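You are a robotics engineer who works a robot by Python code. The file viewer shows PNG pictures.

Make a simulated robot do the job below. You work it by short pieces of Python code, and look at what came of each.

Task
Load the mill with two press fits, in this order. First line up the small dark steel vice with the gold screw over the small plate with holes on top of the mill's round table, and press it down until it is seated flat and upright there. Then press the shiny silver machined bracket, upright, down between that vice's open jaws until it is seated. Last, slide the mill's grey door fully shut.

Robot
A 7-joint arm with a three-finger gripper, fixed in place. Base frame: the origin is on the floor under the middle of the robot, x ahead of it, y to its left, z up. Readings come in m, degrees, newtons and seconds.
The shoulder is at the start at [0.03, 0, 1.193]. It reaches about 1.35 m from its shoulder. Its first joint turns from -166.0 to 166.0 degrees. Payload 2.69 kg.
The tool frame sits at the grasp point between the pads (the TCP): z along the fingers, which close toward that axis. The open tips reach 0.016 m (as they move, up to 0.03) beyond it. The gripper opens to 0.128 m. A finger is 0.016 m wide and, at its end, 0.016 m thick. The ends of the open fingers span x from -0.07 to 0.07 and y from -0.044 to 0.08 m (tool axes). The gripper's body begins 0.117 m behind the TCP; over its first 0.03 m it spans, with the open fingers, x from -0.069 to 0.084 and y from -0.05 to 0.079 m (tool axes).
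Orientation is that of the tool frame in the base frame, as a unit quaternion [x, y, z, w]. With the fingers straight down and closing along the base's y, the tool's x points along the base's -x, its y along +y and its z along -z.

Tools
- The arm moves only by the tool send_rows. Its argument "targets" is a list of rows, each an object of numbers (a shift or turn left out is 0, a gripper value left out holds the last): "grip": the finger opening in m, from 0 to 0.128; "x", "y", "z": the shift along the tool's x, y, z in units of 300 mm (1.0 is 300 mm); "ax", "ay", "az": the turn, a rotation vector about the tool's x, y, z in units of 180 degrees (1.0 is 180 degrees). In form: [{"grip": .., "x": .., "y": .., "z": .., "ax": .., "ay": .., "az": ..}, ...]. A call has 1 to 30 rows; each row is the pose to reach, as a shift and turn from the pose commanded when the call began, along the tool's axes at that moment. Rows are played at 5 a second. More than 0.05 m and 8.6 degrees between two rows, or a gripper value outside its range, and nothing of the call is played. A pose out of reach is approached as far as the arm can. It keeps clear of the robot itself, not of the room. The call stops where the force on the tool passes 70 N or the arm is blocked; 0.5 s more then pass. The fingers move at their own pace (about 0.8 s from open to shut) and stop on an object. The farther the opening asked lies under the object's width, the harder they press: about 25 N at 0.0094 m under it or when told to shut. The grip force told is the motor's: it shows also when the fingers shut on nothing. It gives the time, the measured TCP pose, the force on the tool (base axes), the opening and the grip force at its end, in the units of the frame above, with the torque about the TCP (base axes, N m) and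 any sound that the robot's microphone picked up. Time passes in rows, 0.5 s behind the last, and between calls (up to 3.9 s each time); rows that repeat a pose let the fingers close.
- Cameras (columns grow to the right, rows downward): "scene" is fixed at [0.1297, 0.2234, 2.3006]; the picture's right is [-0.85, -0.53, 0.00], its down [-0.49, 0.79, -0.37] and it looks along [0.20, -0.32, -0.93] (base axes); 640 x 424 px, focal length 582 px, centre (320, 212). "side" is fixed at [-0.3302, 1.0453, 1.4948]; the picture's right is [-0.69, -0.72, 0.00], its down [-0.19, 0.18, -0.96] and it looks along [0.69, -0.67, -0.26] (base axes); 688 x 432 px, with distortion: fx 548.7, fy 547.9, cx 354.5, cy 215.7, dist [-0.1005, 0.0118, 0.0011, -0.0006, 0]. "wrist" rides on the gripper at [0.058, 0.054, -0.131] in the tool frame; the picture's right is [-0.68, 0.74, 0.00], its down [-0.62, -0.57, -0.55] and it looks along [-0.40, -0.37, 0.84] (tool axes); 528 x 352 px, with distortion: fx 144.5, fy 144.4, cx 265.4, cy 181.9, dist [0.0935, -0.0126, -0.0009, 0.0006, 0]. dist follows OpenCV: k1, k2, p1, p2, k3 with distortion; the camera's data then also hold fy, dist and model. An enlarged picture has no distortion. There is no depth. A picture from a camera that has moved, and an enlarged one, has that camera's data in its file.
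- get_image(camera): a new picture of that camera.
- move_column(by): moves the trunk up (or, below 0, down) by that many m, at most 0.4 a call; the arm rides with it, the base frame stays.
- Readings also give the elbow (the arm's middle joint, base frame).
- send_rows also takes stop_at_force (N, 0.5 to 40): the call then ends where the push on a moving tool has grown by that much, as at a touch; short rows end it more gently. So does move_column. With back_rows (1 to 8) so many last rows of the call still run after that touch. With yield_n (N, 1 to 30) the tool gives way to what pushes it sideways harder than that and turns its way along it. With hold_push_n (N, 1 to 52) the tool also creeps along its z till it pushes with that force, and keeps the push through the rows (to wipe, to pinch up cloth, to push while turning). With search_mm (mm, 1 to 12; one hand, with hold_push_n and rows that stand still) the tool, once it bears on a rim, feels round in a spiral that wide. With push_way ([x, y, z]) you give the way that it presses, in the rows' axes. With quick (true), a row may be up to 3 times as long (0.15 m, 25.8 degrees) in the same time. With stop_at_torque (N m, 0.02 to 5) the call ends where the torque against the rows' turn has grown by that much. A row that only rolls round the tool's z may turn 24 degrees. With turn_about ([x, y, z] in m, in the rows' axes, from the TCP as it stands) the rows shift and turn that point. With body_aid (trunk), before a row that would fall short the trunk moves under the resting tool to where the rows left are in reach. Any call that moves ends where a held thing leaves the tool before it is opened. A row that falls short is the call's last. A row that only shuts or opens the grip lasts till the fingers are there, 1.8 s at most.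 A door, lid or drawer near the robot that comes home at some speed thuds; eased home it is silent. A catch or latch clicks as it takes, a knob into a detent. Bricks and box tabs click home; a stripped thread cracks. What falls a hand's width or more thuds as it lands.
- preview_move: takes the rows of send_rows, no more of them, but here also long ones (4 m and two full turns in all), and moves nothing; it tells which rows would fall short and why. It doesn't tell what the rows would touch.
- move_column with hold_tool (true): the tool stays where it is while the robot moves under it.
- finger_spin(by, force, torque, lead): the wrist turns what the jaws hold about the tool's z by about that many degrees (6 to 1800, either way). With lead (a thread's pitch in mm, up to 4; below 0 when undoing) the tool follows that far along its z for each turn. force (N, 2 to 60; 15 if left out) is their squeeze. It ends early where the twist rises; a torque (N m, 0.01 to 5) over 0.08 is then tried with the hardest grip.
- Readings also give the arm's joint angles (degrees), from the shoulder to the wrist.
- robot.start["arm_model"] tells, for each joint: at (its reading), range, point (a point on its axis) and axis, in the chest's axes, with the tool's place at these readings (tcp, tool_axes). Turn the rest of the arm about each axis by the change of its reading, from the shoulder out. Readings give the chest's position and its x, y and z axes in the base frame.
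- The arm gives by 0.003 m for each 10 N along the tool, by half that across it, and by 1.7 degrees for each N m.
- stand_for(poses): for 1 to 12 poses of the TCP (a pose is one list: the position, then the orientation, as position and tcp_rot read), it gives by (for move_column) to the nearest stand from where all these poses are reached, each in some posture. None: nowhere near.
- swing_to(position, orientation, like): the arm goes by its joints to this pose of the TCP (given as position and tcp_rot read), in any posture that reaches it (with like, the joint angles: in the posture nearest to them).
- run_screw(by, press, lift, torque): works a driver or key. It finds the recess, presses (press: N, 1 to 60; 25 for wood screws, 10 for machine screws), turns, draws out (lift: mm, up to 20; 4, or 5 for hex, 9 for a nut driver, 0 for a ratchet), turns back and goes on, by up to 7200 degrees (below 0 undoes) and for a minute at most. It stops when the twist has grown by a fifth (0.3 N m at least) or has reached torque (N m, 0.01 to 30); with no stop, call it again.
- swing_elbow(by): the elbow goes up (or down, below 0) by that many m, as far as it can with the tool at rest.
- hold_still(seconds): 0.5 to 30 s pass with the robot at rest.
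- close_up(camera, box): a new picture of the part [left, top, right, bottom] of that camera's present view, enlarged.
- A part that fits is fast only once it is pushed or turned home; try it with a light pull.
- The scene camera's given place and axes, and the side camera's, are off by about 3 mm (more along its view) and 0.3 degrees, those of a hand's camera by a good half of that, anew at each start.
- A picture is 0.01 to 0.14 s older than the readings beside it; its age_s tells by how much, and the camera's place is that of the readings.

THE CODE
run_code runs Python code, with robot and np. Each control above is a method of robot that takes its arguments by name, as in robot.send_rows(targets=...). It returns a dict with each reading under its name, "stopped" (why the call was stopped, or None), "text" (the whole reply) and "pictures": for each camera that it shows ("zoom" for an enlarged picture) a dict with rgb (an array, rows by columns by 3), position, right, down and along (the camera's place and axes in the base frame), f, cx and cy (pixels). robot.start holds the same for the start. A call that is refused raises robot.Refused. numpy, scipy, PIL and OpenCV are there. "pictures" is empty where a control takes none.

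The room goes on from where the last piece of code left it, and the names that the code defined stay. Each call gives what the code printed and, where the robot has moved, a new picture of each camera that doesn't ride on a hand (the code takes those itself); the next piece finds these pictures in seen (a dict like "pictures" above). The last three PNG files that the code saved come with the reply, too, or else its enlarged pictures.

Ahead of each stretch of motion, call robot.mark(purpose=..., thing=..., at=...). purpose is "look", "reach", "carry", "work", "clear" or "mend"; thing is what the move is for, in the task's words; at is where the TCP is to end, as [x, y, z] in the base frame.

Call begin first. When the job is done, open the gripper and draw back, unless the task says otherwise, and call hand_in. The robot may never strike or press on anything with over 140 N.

Request:
begin()

```text
The code runs in /workdir/runs/start0.
clock: 0.0
position: [0.3048, -0.3762, 1.3617]
tcp_rot: [-0.001, 1.0, 0.0, 0.0]
wrist_force: [-0.1, 0.3, 0.0]
torque: [-0.03, -0.01, -0.03]
finger_gap: 0.1281
gripper_force: 0.1
joint angles: [53.8, -17.0, 16.5, 105.7, 0.0, 74.8, -53.8]
elbow: [0.0051, 0.0307, 1.7345]
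trunk travel left (down, up): [-0.14, 0.21]
chest position: [-0.0004, -0.0008, 1.1936]
chest axes: [[1.0, -0.0001, 0.0], [0.0001, 1.0, 0.0], [0.0, 0.0, 1.0]]
at 0 s; pictures: scene, side
```

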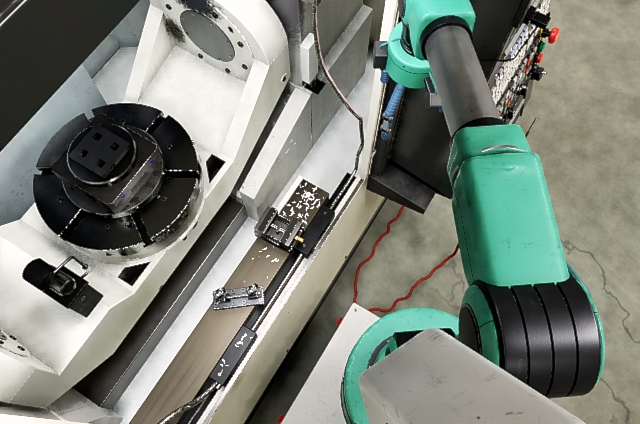

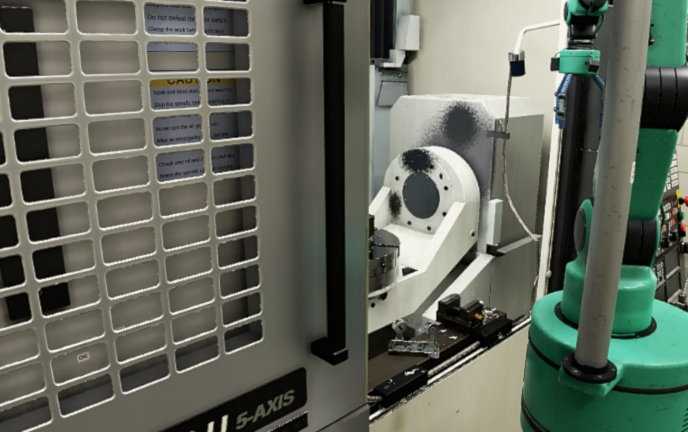

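```python
from PIL import Image
import json
print(robot.start.keys())
print(robot.start['arm_model'])
for k,v in robot.start['pictures'].items():
    print(k,{a:b for a,b in v.items() if a!='rgb'})
def save(p,name,scale=1):
    im=Image.fromarray(np.asarray(p['rgb']).astype(np.uint8))
    if scale!=1: im=im.resize((int(im.width*scale),int(im.height*scale)),Image.LANCZOS)
    im.save(name)
def zoom(cam,box,name=None):
    r=robot.close_up(camera=cam,box=box); p=r['pictures']['zoom']
    if name: save(p,name)
    return p
z1=zoom('scene',[230,180,350,270],'z1.png')
z2=zoom('scene',[190,255,290,330],'z2.png')
z3=zoom('scene',[40,100,180,205],'z3.png')
for z in (z1,z2,z3): print({a:b for a,b in z.items() if a!='rgb'}, z['rgb'].shape)
```

```text
dict_keys(['stopped', 'text', 'clock', 'position', 'tcp_rot', 'wrist_force', 'torque', 'finger_gap', 'gripper_force', 'joint angles', 'elbow', 'trunk travel left (down, up)', 'chest position', 'chest axes', 'pictures', 'arm_model'])
{'at': [53.83, -17.02, 16.54, 105.72, 0.0, 74.77, -53.82], 'range': [[-164.0, 164.0], [-84.0, 118.0], [-26.0, 95.0], [2.0, 147.0], [-164.0, 164.0], [-115.0, 115.0], [-172.0, 172.0]], 'point': [[0.03, 0.0, -0.1777], [0.03, 0.0, 0.0003], [-0.0177, 0.0652, 0.2638], [0.0075, 0.0307, 0.5398], [0.1072, -0.1057, 0.5404], [0.3042, -0.3752, 0.4495], [0.3042, -0.3752, 0.3795]], 'axis': [[0.0, 0.0, -1.0], [0.8073, 0.5901, 0.0], [0.8073, 0.5901, 0.0], [0.8073, 0.5901, 0.0], [0.5694, -0.7789, -0.2627], [0.8073, 0.5902, 0.0], [0.0, 0.0, -1.0]], 'slides': [False, False, False, False, False, False, False], 'tcp': [0.3042, -0.3752, 0.1695], 'tool_axes': [[-1.0, 0.0002, 0.0], [0.0002, 1.0, 0.0], [0.0, 0.0, -1.0]]}
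scene {'position': array([0.1297, 0.2234, 2.3006]), 'right': array([-0.851 , -0.5251,  0.    ]), 'down': array([-0.4871,  0.7895, -0.3734]), 'along': array([ 0.1961, -0.3178, -0.9277]), 'f': 582.5, 'cx': 320.0, 'cy': 212.0, 'age_s': 0.013}
wrist {'position': array([ 0.2463, -0.3216,  1.4924]), 'right': array([ 6.773e-01,  7.358e-01, -6.000e-04]), 'down': array([ 0.6153, -0.5658,  0.549 ]), 'along': array([ 0.4035, -0.3721, -0.8359]), 'f': 144.5, 'cx': 265.4, 'cy': 181.9, 'fy': 144.4, 'dist': array([ 0.0935, -0.0126, -0.0009,  0.0006,  0.    ]), 'model': 'radial', 'age_s': 0.028}
side {'position': array([-0.3302,  1.0453,  1.4948]), 'right': array([-0.695, -0.719,  0.   ]), 'down': array([-0.1896,  0.1833, -0.9646]), 'along': array([ 0.6936, -0.6704, -0.2637]), 'f': 548.7, 'cx': 354.5, 'cy': 215.7, 'fy': 547.9, 'dist': array([-0.1005,  0.0118,  0.0011, -0.0006,  0.    ]), 'model': 'radial', 'age_s': 0.02}
{'position': array([0.1297, 0.2234, 2.3006]), 'right': array([-0.851 , -0.5251,  0.    ]), 'down': array([-0.4871,  0.7895, -0.3734]), 'along': array([ 0.1961, -0.3178, -0.9277]), 'f': 2744.1, 'cx': 461.3, 'cy': 150.8, 'age_s': 0.013} (424, 640, 3)
{'position': array([0.1297, 0.2234, 2.3006]), 'right': array([-0.851 , -0.5251,  0.    ]), 'down': array([-0.4871,  0.7895, -0.3734]), 'along': array([ 0.1961, -0.3178, -0.9277]), 'f': 3292.9, 'cx': 772.3, 'cy': -243.1, 'age_s': 0.013} (424, 640, 3)
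{'position': array([0.1297, 0.2234, 2.3006]), 'right': array([-0.851 , -0.5251,  0.    ]), 'down': array([-0.4871,  0.7895, -0.3734]), 'along': array([ 0.1961, -0.3178, -0.9277]), 'f': 2352.1, 'cx': 1168.0, 'cy': 452.3, 'age_s': 0.013} (424, 640, 3)
at 0 s; pictures: z1.png, z2.png, z3.png
```

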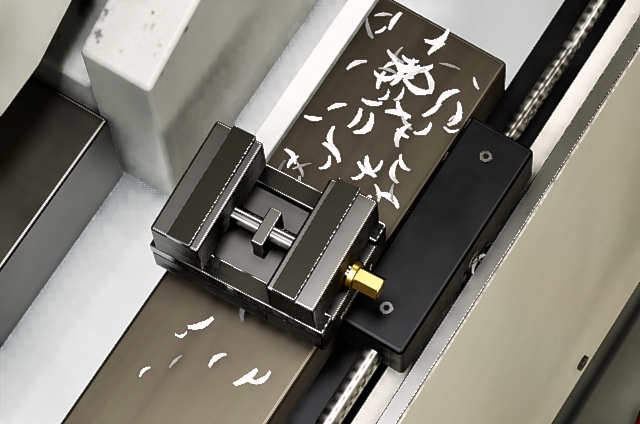

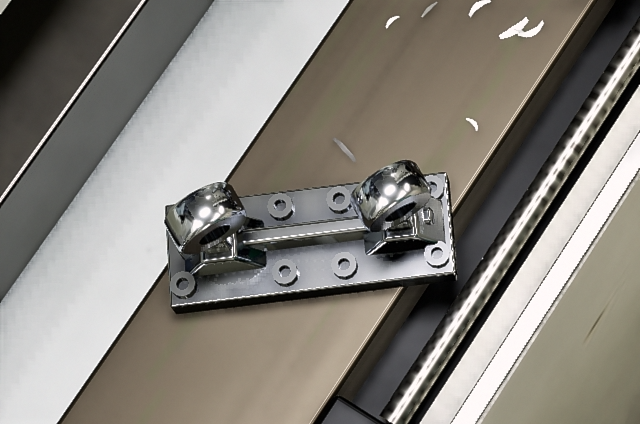

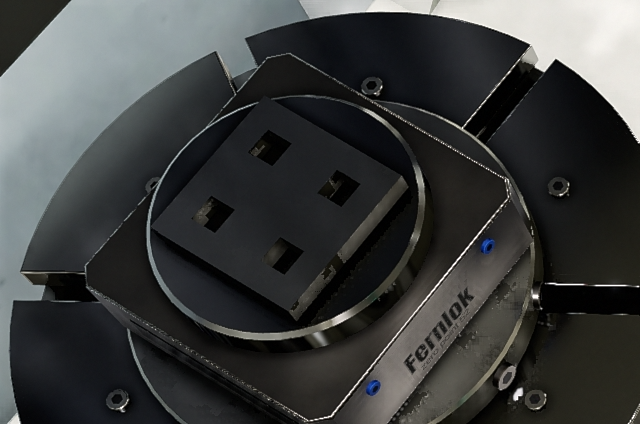

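```python
s1=zoom('side',[420,280,520,345],'s1.png')
s2=zoom('side',[370,305,460,365],'s2.png')
s3=zoom('side',[340,200,460,310],'s3.png')
for z in (s1,s2,s3): print({a:b for a,b in z.items() if a!='rgb'}, z['rgb'].shape)
```

```text
{'position': array([-0.3302,  1.0453,  1.4948]), 'right': array([-0.695, -0.719,  0.   ]), 'down': array([-0.1896,  0.1833, -0.9646]), 'along': array([ 0.6936, -0.6704, -0.2637]), 'f': 3559.0, 'cx': -414.2, 'cy': -419.0, 'age_s': 0.02} (433, 688, 3)
{'position': array([-0.3302,  1.0453,  1.4948]), 'right': array([-0.695, -0.719,  0.   ]), 'down': array([-0.1896,  0.1833, -0.9646]), 'along': array([ 0.6936, -0.6704, -0.2637]), 'f': 3864.9, 'cx': -86.5, 'cy': -631.2, 'age_s': 0.02} (433, 688, 3)
{'position': array([-0.3302,  1.0453,  1.4948]), 'right': array([-0.695, -0.719,  0.   ]), 'down': array([-0.1896,  0.1833, -0.9646]), 'along': array([ 0.6936, -0.6704, -0.2637]), 'f': 2144.4, 'cx': 164.7, 'cy': 61.5, 'age_s': 0.02} (433, 688, 3)
at 0 s; pictures: s1.png, s2.png, s3.png
```

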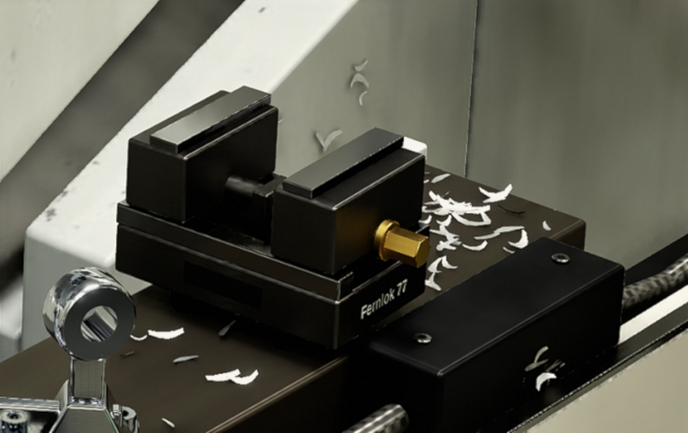

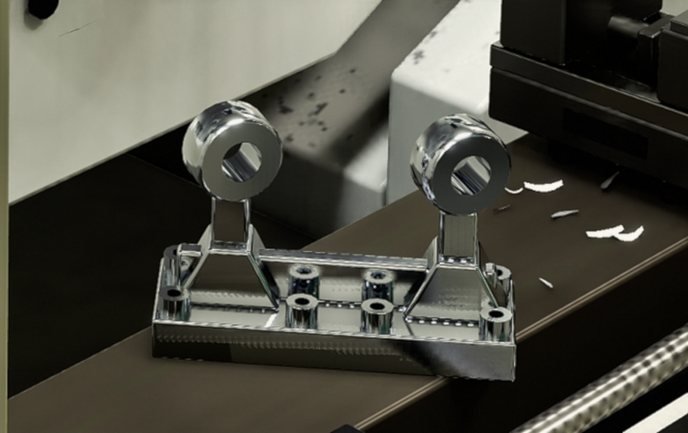

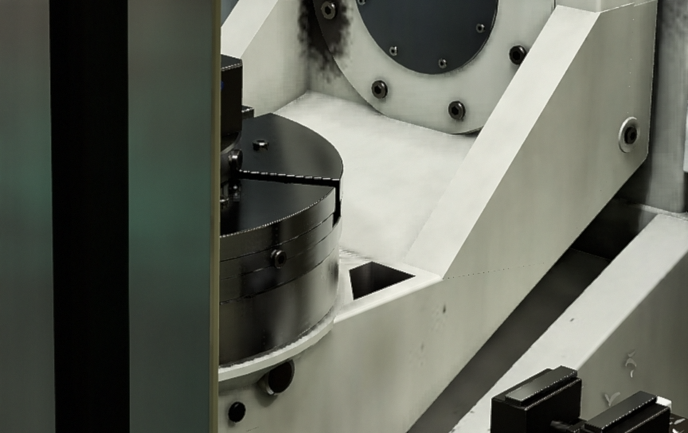

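```python
P0=robot.start['pictures']
save(P0['wrist'],'w.png',2); save(P0['scene'],'sc.png',2); save(P0['side'],'sd.png',2)
```

```text
at 0 s; pictures: w.png, sc.png, sd.png
```

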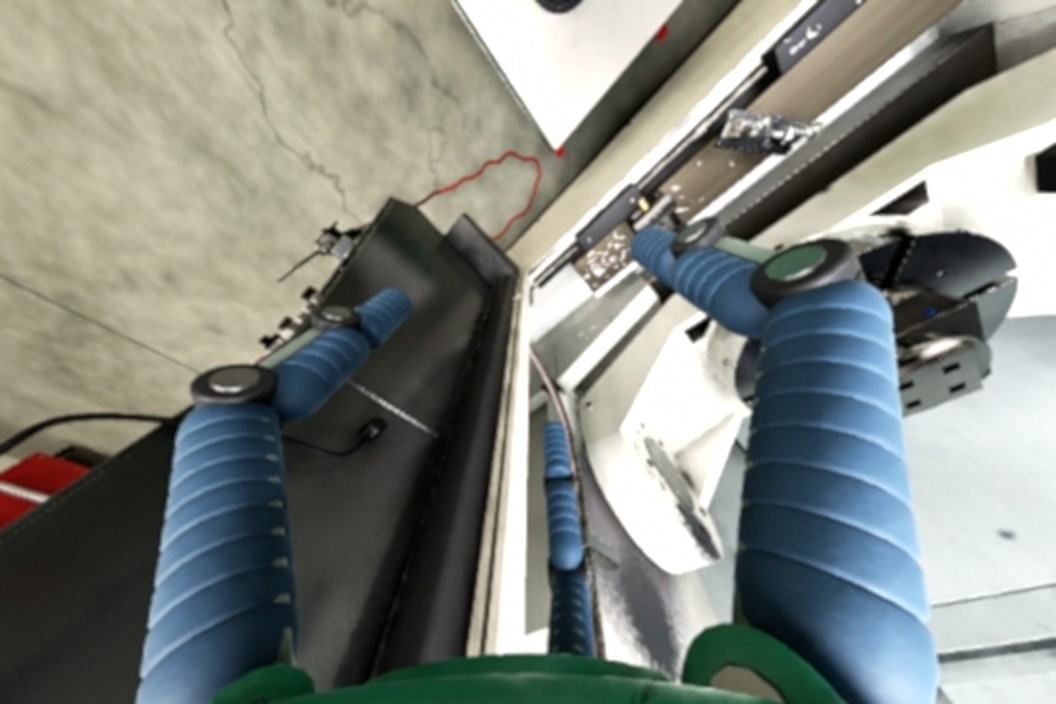

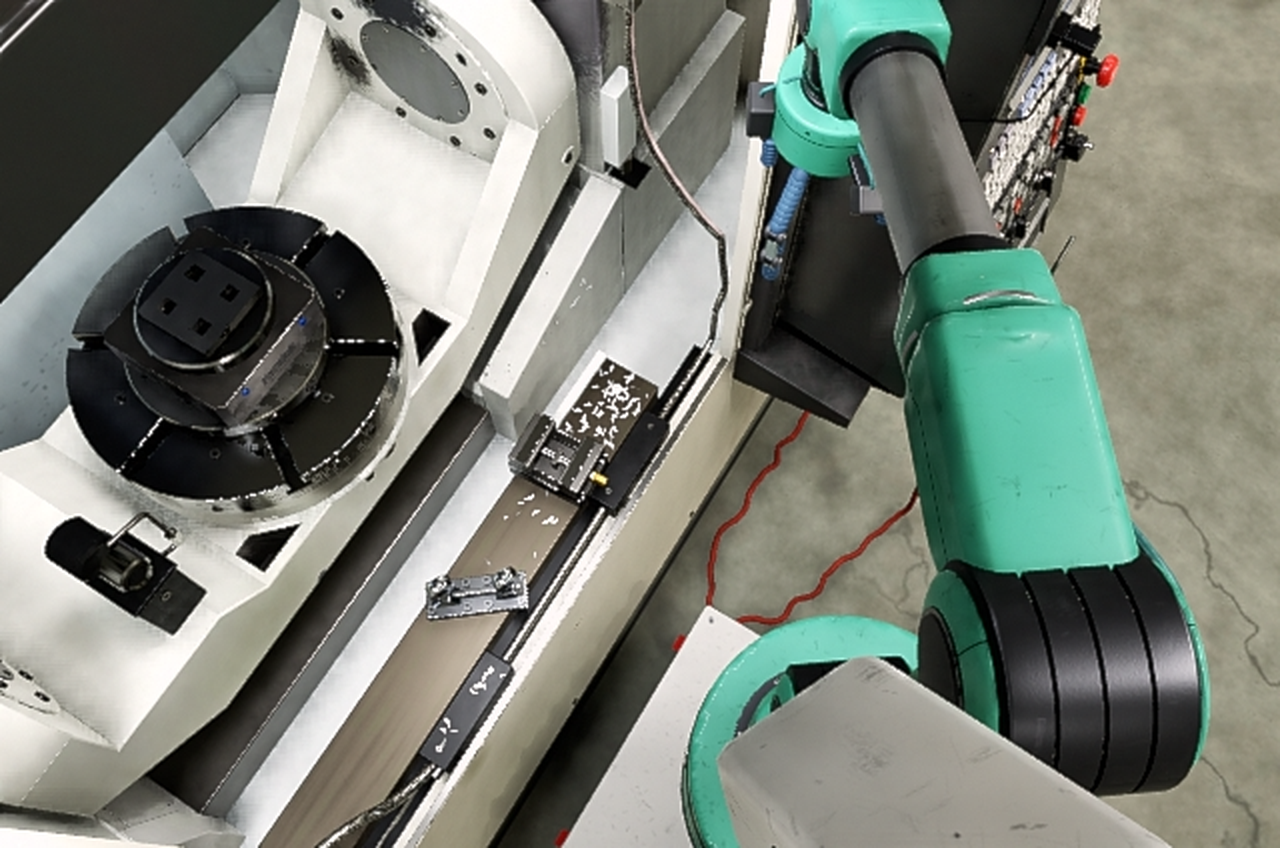

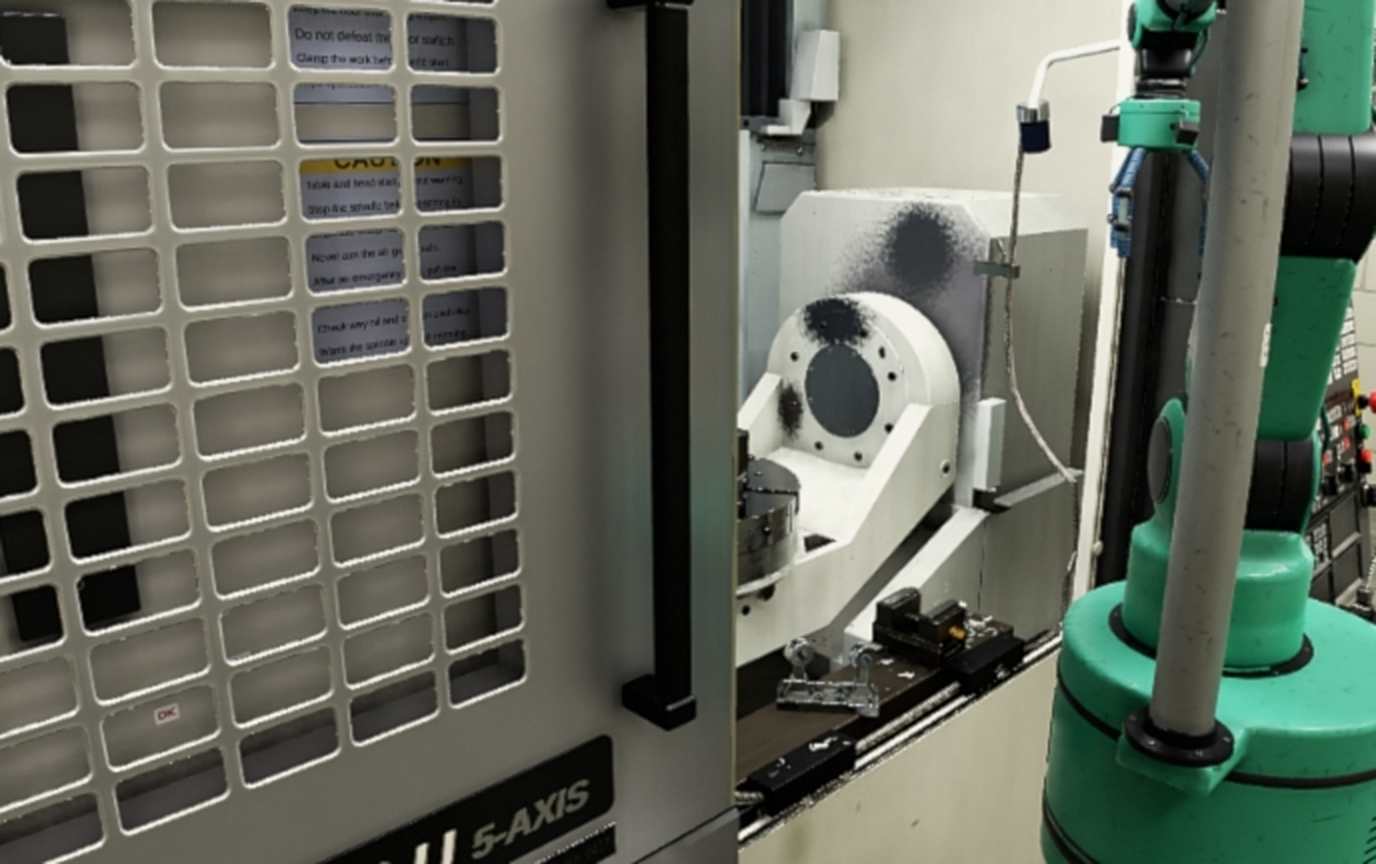

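```python
import cv2
from scipy.spatial.transform import Rotation as Rot
from scipy.optimize import least_squares
np.set_printoptions(precision=4,suppress=True,linewidth=160)
def Rcam(p): return np.array([p['right'],p['down'],p['along']],float)
def ray(p,u,v):
    fx=p['f'];fy=p.get('fy',fx)
    if p.get('dist') is not None:
        K=np.array([[fx,0,p['cx']],[0,fy,p['cy']],[0,0,1]])
        xy=cv2.undistortPointsIter(np.array([[[u,v]]],float),K,np.array(p['dist'],float),None,None,(3,100,1e-9))[0,0]
    else: xy=[(u-p['cx'])/fx,(v-p['cy'])/fy]
    d=Rcam(p).T@np.array([xy[0],xy[1],1.]); return np.array(p['position'],float),d/np.linalg.norm(d)
def proj(p,X):
    X=np.atleast_2d(np.array(X,float)); c=(X-np.array(p['position']))@Rcam(p).T
    fx=p['f'];fy=p.get('fy',fx)
    x=c[:,0]/c[:,2];y=c[:,1]/c[:,2]
    if p.get('dist') is not None:
        k1,k2,p1,p2,k3=p['dist'];r2=x*x+y*y;s=1+k1*r2+k2*r2**2+k3*r2**3
        x,y=x*s+2*p1*x*y+p2*(r2+2*x*x),y*s+p1*(r2+2*y*y)+2*p2*x*y
    return np.c_[fx*x+p['cx'],fy*y+p['cy']]
def tri(*obs):
    A=np.zeros((3,3));b=np.zeros(3);rs=[]
    for p,u,v in obs:
        o,d=ray(p,u,v);M=np.eye(3)-np.outer(d,d);A+=M;b+=M@o;rs.append((o,M))
    X=np.linalg.solve(A,b)
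    return X,np.array([np.linalg.norm(M@(X-o)) for o,M in rs])
def onz(p,u,v,z):
    o,d=ray(p,u,v);return o+d*(z-o[2])/d[2]
def onx(p,u,v,x):
    o,d=ray(p,u,v);return o+d*(x-o[0])/d[0]
def ony(p,u,v,y):
    o,d=ray(p,u,v);return o+d*(y-o[1])/d[1]
def saveg(p,name,scale=2,gamma=0.55,lines=None,pts=None):
    a=np.asarray(p['rgb']).astype(float)/255
    a=(a**gamma*255).astype(np.uint8)
    a=cv2.resize(a,None,fx=scale,fy=scale,interpolation=cv2.INTER_CUBIC)
    if lines is not None:
        for L in lines:
            L=np.array(L,float)
            LL=np.concatenate([np.linspace(L[i],L[i+1],12) for i in range(len(L)-1)])
            uv=(proj(p,LL)+0.5)*scale-0.5
            cv2.polylines(a,[np.round(uv*16).astype(np.int32)],False,(255,0,0),1,cv2.LINE_AA,4)
    if pts is not None:
        for uv in (proj(p,pts)+0.5)*scale-0.5:
            cv2.circle(a,(int(round(uv[0])),int(round(uv[1]))),3,(0,255,0),1)
    Image.fromarray(a).save(name)
zv=zoom('scene',[228,192,335,263]); saveg(zv,'zv.png')
sv=zoom('side',[410,278,525,350]); saveg(sv,'sv.png')
zp=zoom('scene',[47,115,154,186]); saveg(zp,'zp.png')
for z in (zv,sv,zp): print({a:b for a,b in z.items() if a in('f','cx','cy')}, z['rgb'].shape)
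```

```text
{'f': 3478.4, 'cx': 549.9, 'cy': 119.4} (424, 640, 3)
{'f': 3207.0, 'cx': -325.1, 'cy': -365.4} (433, 688, 3)
{'f': 3478.4, 'cx': 1630.8, 'cy': 579.3} (424, 640, 3)
at 0 s; pictures: zv.png, sv.png, zp.png
```

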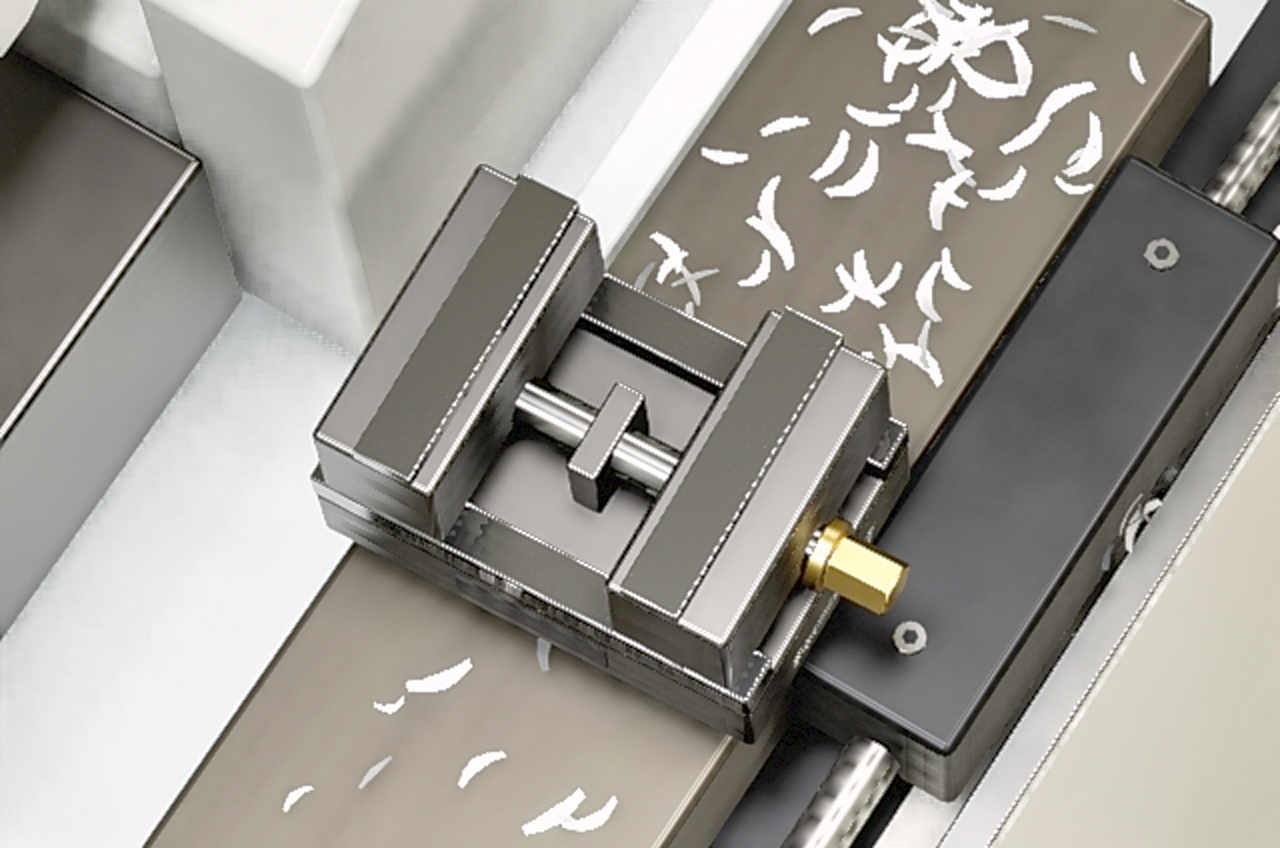

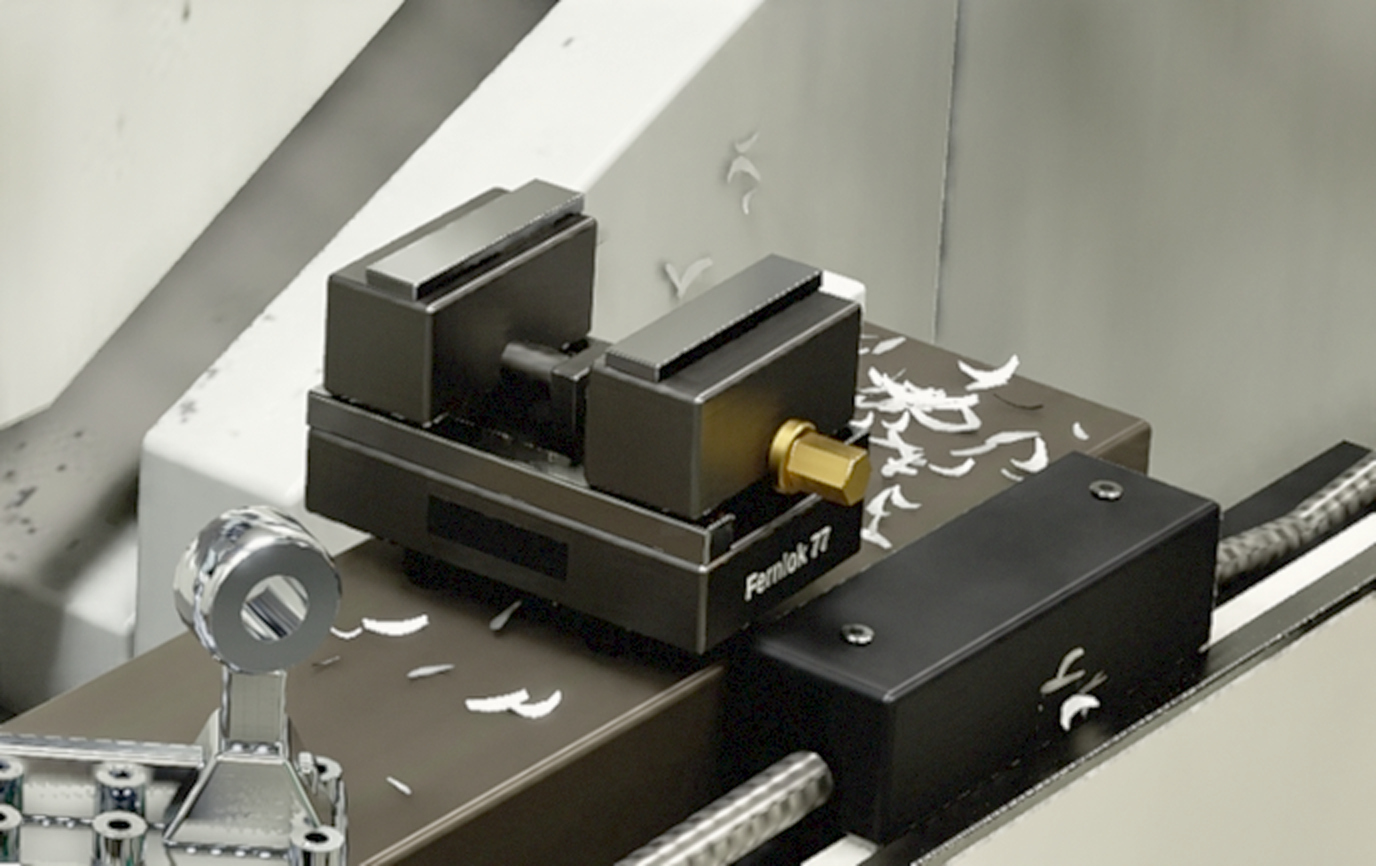

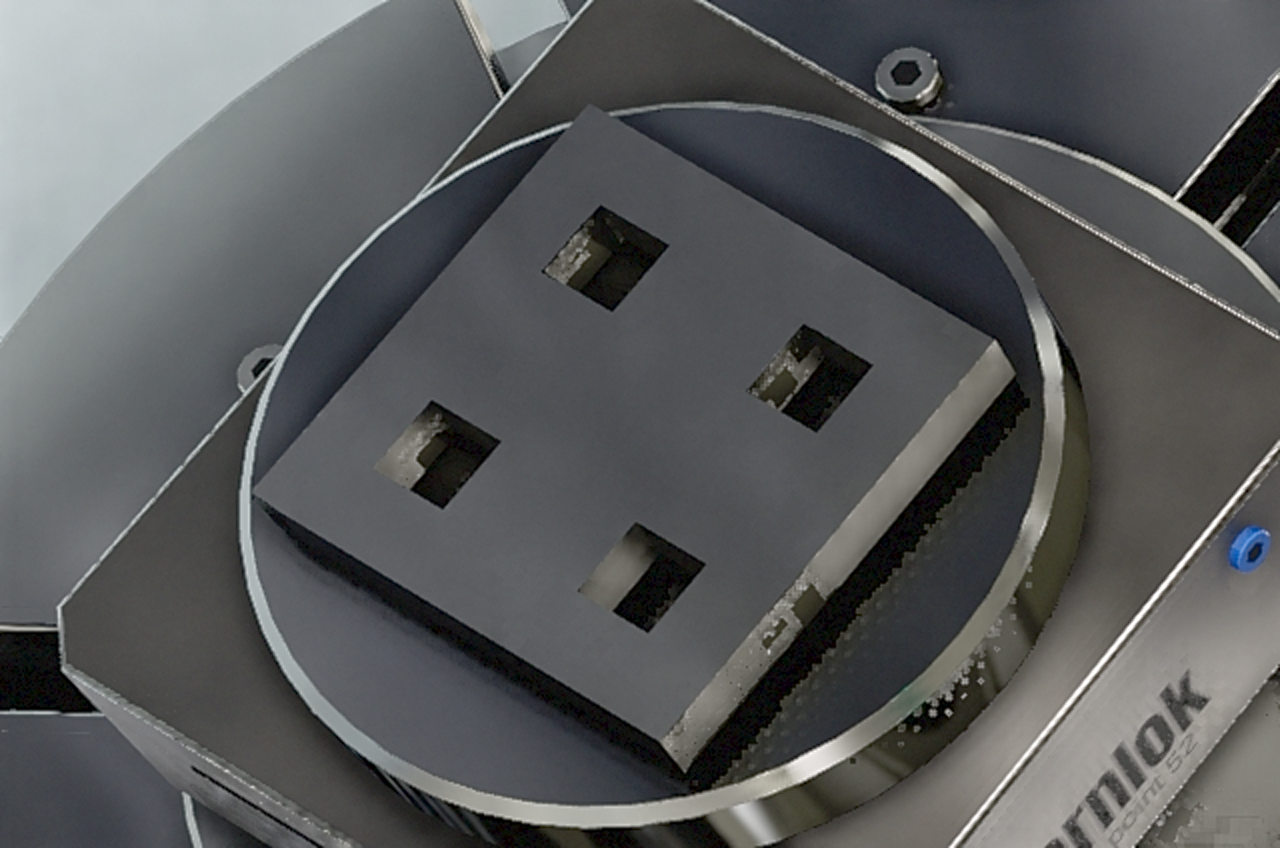

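```python
def T2(a,ua,b,ub,s=2): return tri((a,ua[0]/s,ua[1]/s),(b,ub[0]/s,ub[1]/s))
pairs={
'farjaw pad +x+y':((355,450),(367,268)),
'farjaw pad -x+y':((410,479),(416,286)),
'farjaw pad +x-y':((521,174),(536,179)),
'farjaw pad -x-y':((577,202),(584,194)),
'nearjaw pad +x+y':((622,588),(607,348)),
'nearjaw pad -x+y':((679,617),(657,366)),
'nearjaw pad +x-y':((786,307),(773,254)),
'nearjaw pad -x-y':((842,335),(822,270)),
'farjaw +x+y':((315,436),(328,276)),
'farjaw -x+y':((427,493),(430,309)),
'nearjaw -x+y':((723,646),(699,401)),
'nearjaw -x-y':((886,366),(861,303)),
'base top -x+y':((746,702),(709,531)),
'base top +x+y':((311,478),(308,391)),
'base bot -x+y':((751,744),(701,655)),
'base bot +x+y':((325,524),(306,510)),
'screw1':((909,636),(857,632)),
'screw2':((1161,253),(1106,488)),
'sill corner':((1207,15),(1149,422)),
'gold end':((895,590),(857,479)),
}
V={}
for k,(a,b) in pairs.items():
    X,e=T2(zv,a,sv,b);V[k]=X;print(k,X,e)
holes=[[(601,204),(669,245),(612,311),(541,271)],[(804,323),(873,366),(817,433),(747,391)],[(636,522),(706,565),(649,633),(578,590)],[(432,400),(501,441),(443,509),(373,467)]]
pc=[(590,104),(997,340),(661,742),(252,490)]
for z in (1.0,1.05,1.1):
    H=np.array([[onz(zp,u/2,v/2,z) for u,v in h] for h in holes]); C=H.mean(1)
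    Pc=np.array([onz(zp,u/2,v/2,z) for u,v in pc])
    print(z,C.mean(0),[np.linalg.norm(C[i]-C[i-1]).round(4) for i in range(4)],[np.linalg.norm(Pc[i]-Pc[i-1]).round(4) for i in range(4)],np.linalg.norm(H[0,0]-H[0,1]),[np.degrees(np.arctan2(*(Pc[i]-Pc[i-1])[1::-1])).round(2) for i in range(4)])
```

```text
farjaw pad +x+y [ 0.5497 -0.1484  0.8403] [0.0043 0.0043]
farjaw pad -x+y [ 0.5355 -0.1492  0.8398] [0.0043 0.0043]
farjaw pad +x-y [ 0.5545 -0.224   0.8399] [0.0049 0.0049]
farjaw pad -x-y [ 0.54   -0.2248  0.84  ] [0.0047 0.0047]
nearjaw pad +x+y [ 0.4811 -0.1523  0.8403] [0.0042 0.0042]
nearjaw pad -x+y [ 0.467  -0.1531  0.84  ] [0.0039 0.0039]
nearjaw pad +x-y [ 0.4859 -0.2282  0.8397] [0.0048 0.0048]
nearjaw pad -x-y [ 0.4718 -0.2289  0.8397] [0.0044 0.0044]
farjaw +x+y [ 0.5609 -0.1478  0.8347] [0.0042 0.0042]
farjaw -x+y [ 0.5316 -0.1498  0.8348] [0.0045 0.0045]
nearjaw -x+y [ 0.456  -0.1542  0.8344] [0.0043 0.0043]
nearjaw -x-y [ 0.4606 -0.2295  0.8343] [0.0045 0.0045]
base top -x+y [ 0.4513 -0.1541  0.8024] [0.0046 0.0046]
base top +x+y [ 0.5653 -0.1471  0.8025] [0.0044 0.0044]
base bot -x+y [ 0.4518 -0.1544  0.7695] [0.0047 0.0047]
base bot +x+y [ 0.5653 -0.1476  0.7699] [0.0049 0.0049]
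screw1 [ 0.4354 -0.1965  0.7665] [0.0046 0.0046]
screw2 [ 0.4355 -0.309   0.7663] [0.0048 0.0048]
sill corner [ 0.4604 -0.3719  0.7554] [0.0052 0.0052]
gold end [ 0.4357 -0.1927  0.8082] [0.0045 0.0045]
1.0 [ 0.9658 -0.074   1.    ] [np.float64(0.055), np.float64(0.0554), np.float64(0.0551), np.float64(0.0553)] [np.float64(0.1093), np.float64(0.1104), np.float64(0.1104), np.float64(0.1105)] 0.018749110421586442 [np.float64(-90.1), np.float64(-179.61), np.float64(90.0), np.float64(-0.19)]
1.05 [ 0.9336 -0.0625  1.05  ] [np.float64(0.0529), np.float64(0.0533), np.float64(0.053), np.float64(0.0531)] [np.float64(0.1051), np.float64(0.1061), np.float64(0.1061), np.float64(0.1063)] 0.01802832346089205 [np.float64(-90.1), np.float64(-179.61), np.float64(90.0), np.float64(-0.19)]
1.1 [ 0.9015 -0.0511  1.1   ] [np.float64(0.0508), np.float64(0.0512), np.float64(0.0508), np.float64(0.051)] [np.float64(0.1009), np.float64(0.1019), np.float64(0.1019), np.float64(0.102)] 0.017307536500197427 [np.float64(-90.1), np.float64(-179.61), np.float64(90.0), np.float64(-0.19)]
at 0 s; pictures: none, as the robot has not moved
```

```python
zb=zoom('scene',[185,261,292,332]); saveg(zb,'zb.png',gamma=0.8)
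sb=zoom('side',[358,300,473,372]); saveg(sb,'sb.png',gamma=0.7)
su=zoom('side',[330,0,630,190]); saveg(su,'su.png',gamma=0.7)
```

```text
at 0 s; pictures: zb.png, sb.png, su.png
```

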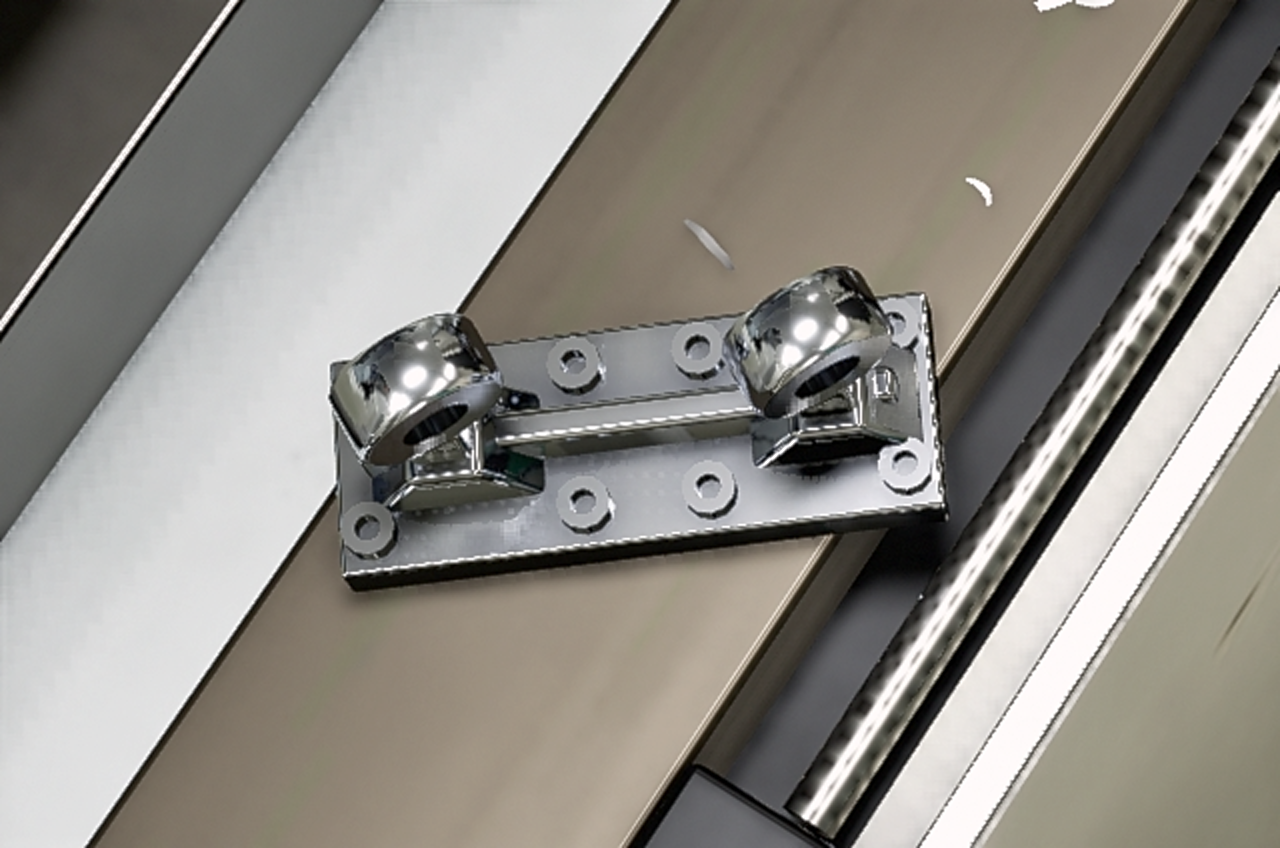

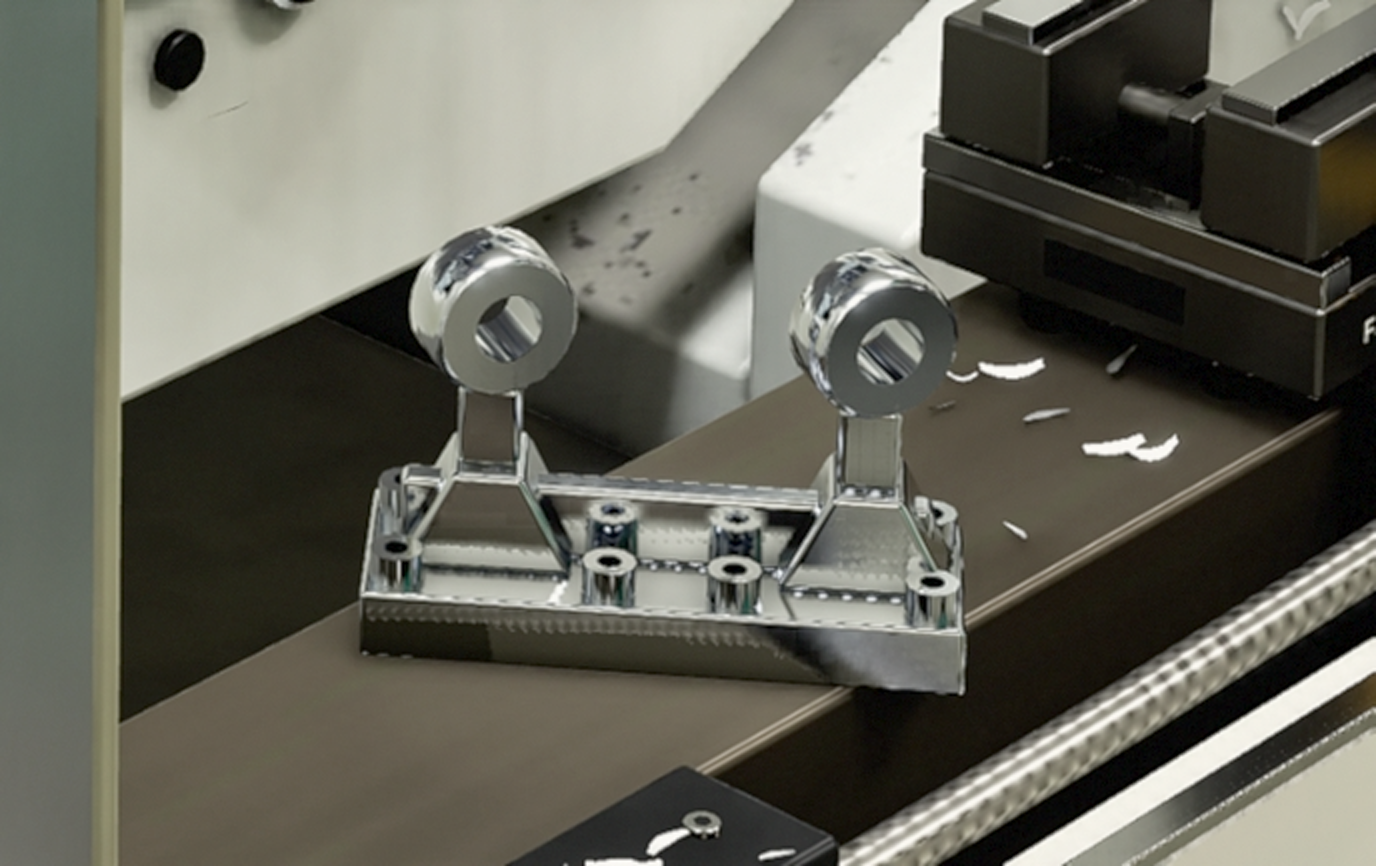

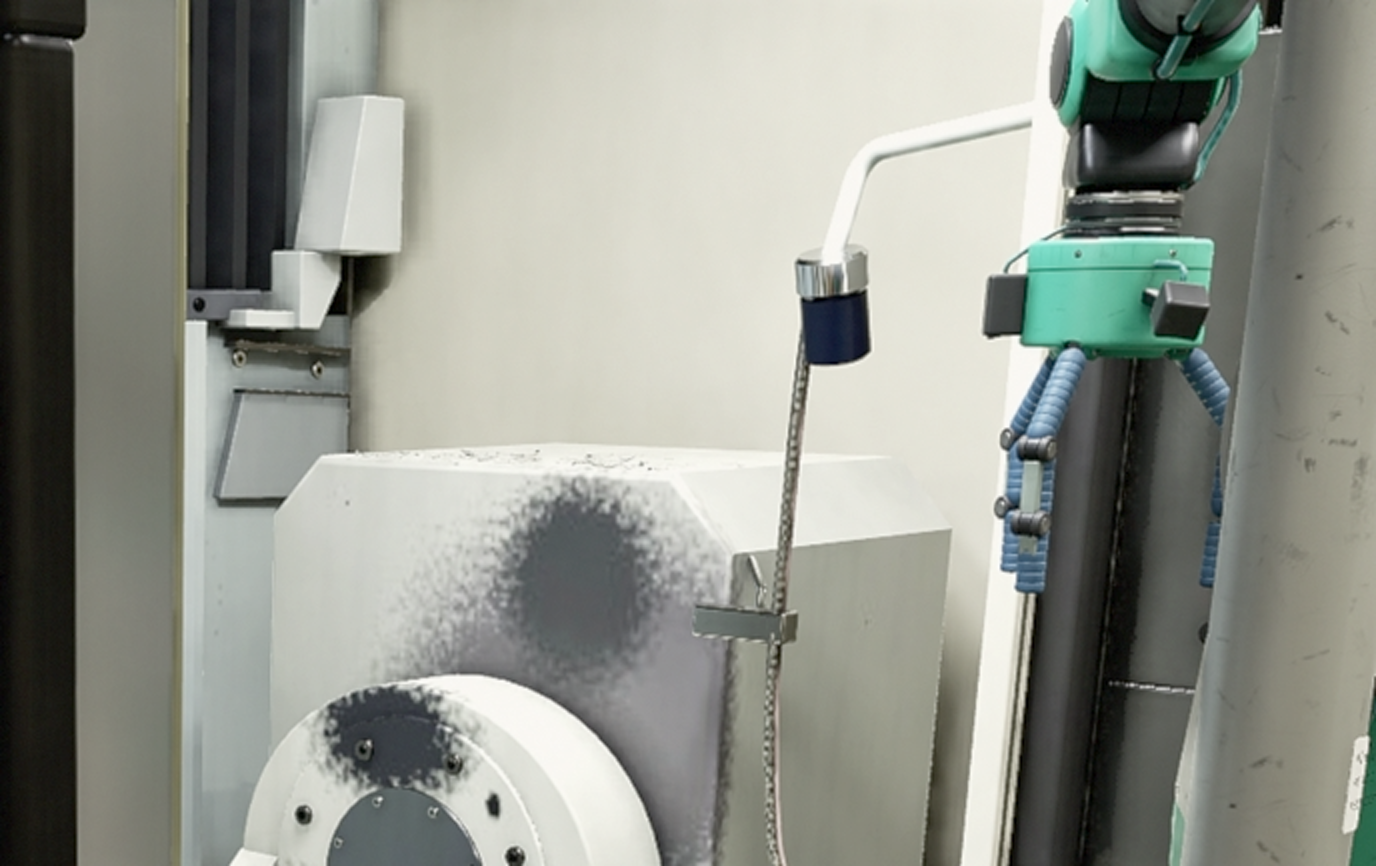

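```python
pairsB={
'top near-left':((343,574),(362,595)),
'top near-right':((945,506),(965,631)),
'bot near-left':((351,591),(361,655)),
'bot near-right':((948,521),(963,694)),
'boss n1':((366,528),(398,547)),
'boss n2':((582,502),(608,561)),
'boss n3':((708,487),(734,569)),
'boss n4':((903,464),(932,581)),
'boss f2':((573,361),(612,511)),
'boss f3':((697,348),(735,518)),
'ring1 hole':((436,424),(509,329)),
'ring2 hole':((828,379),(890,351)),
}
B={}
for k,(a,b) in pairsB.items():
    X,e=T2(zb,a,sb,b);B[k]=X;print(k,X,e)
zt=(B['top near-left'][2]+B['top near-right'][2])/2
c4=np.array([onz(zb,u/2,v/2,zt) for u,v in [(343,574),(945,506),(925,293),(331,363)]]);print(c4,c4.mean(0),[np.linalg.norm(c4[i]-c4[i-1]) for i in range(4)],[np.degrees(np.arctan2(*(c4[i]-c4[i-1])[1::-1])).round(2) for i in range(4)])
print('wedge',T2(zv,(305,85),sv,(290,490)), T2(zv,(160,0),sv,(147,435)))
print('tips',proj(su,[[0.3048,-0.3762+0.072,1.3617-0.016],[0.3048+.0624,-0.3762-0.036,1.3617-0.016],[0.3048-.0624,-0.3762-0.036,1.3617-0.016]])*2)
zg=zoom('scene',[350,40,500,145]); 
tips0=[[0.3048,-0.3762+0.072,1.3617-0.016],[0.3048+.0624,-0.3762-0.036,1.3617-0.016],[0.3048-.0624,-0.3762-0.036,1.3617-0.016]]
saveg(zg,'zg.png',gamma=0.7,pts=tips0)
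sg=zoom('side',[525,65,640,137]); saveg(sg,'sg.png',gamma=0.7,pts=tips0)
wz=zoom('wrist',[290,20,440,150]); saveg(wz,'wz.png',gamma=0.7,pts=list(V.values())+list(B.values()))
```

```text
top near-left [0.5438 0.0816 0.772 ] [0.004 0.004]
top near-right [ 0.4385 -0.0009  0.7732] [0.0038 0.0038]
bot near-left [0.5437 0.0822 0.7574] [0.0044 0.0044]
bot near-right [ 0.4388 -0.0009  0.7576] [0.0042 0.0042]
boss n1 [0.543  0.0711 0.7803] [0.0043 0.0043]
boss n2 [0.506  0.0415 0.7799] [0.0039 0.0039]
boss n3 [0.4841 0.024  0.7799] [0.0039 0.0039]
boss n4 [ 0.45   -0.003   0.7801] [0.0041 0.0041]
boss f2 [0.5272 0.0154 0.7743] [0.0042 0.0042]
boss f3 [ 0.5051 -0.0016  0.7748] [0.0042 0.0042]
ring1 hole [0.5296 0.05   0.8314] [0.004 0.004]
ring2 hole [ 0.4633 -0.0023  0.8317] [0.0039 0.0039]
[[ 0.547   0.0839  0.7726]
 [ 0.4418  0.0011  0.7726]
 [ 0.4727 -0.0371  0.7726]
 [ 0.5772  0.0463  0.7726]] [0.5097 0.0236 0.7726] [np.float64(0.04821194903675308), np.float64(0.13389633211050686), np.float64(0.04906170899327666), np.float64(0.13369813855679033)] [np.float64(128.77), np.float64(-141.76), np.float64(-51.01), np.float64(38.6)]
wedge (array([ 0.6521, -0.256 ,  0.708 ]), array([0.0051, 0.0051])) (array([ 0.6979, -0.2547,  0.7086]), array([0.0025, 0.0025]))
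tips [[1024.3445  593.9532]
 [1008.6751  573.5435]
 [1208.637   588.4949]]
at 0 s; pictures: zg.png, sg.png, wz.png
```

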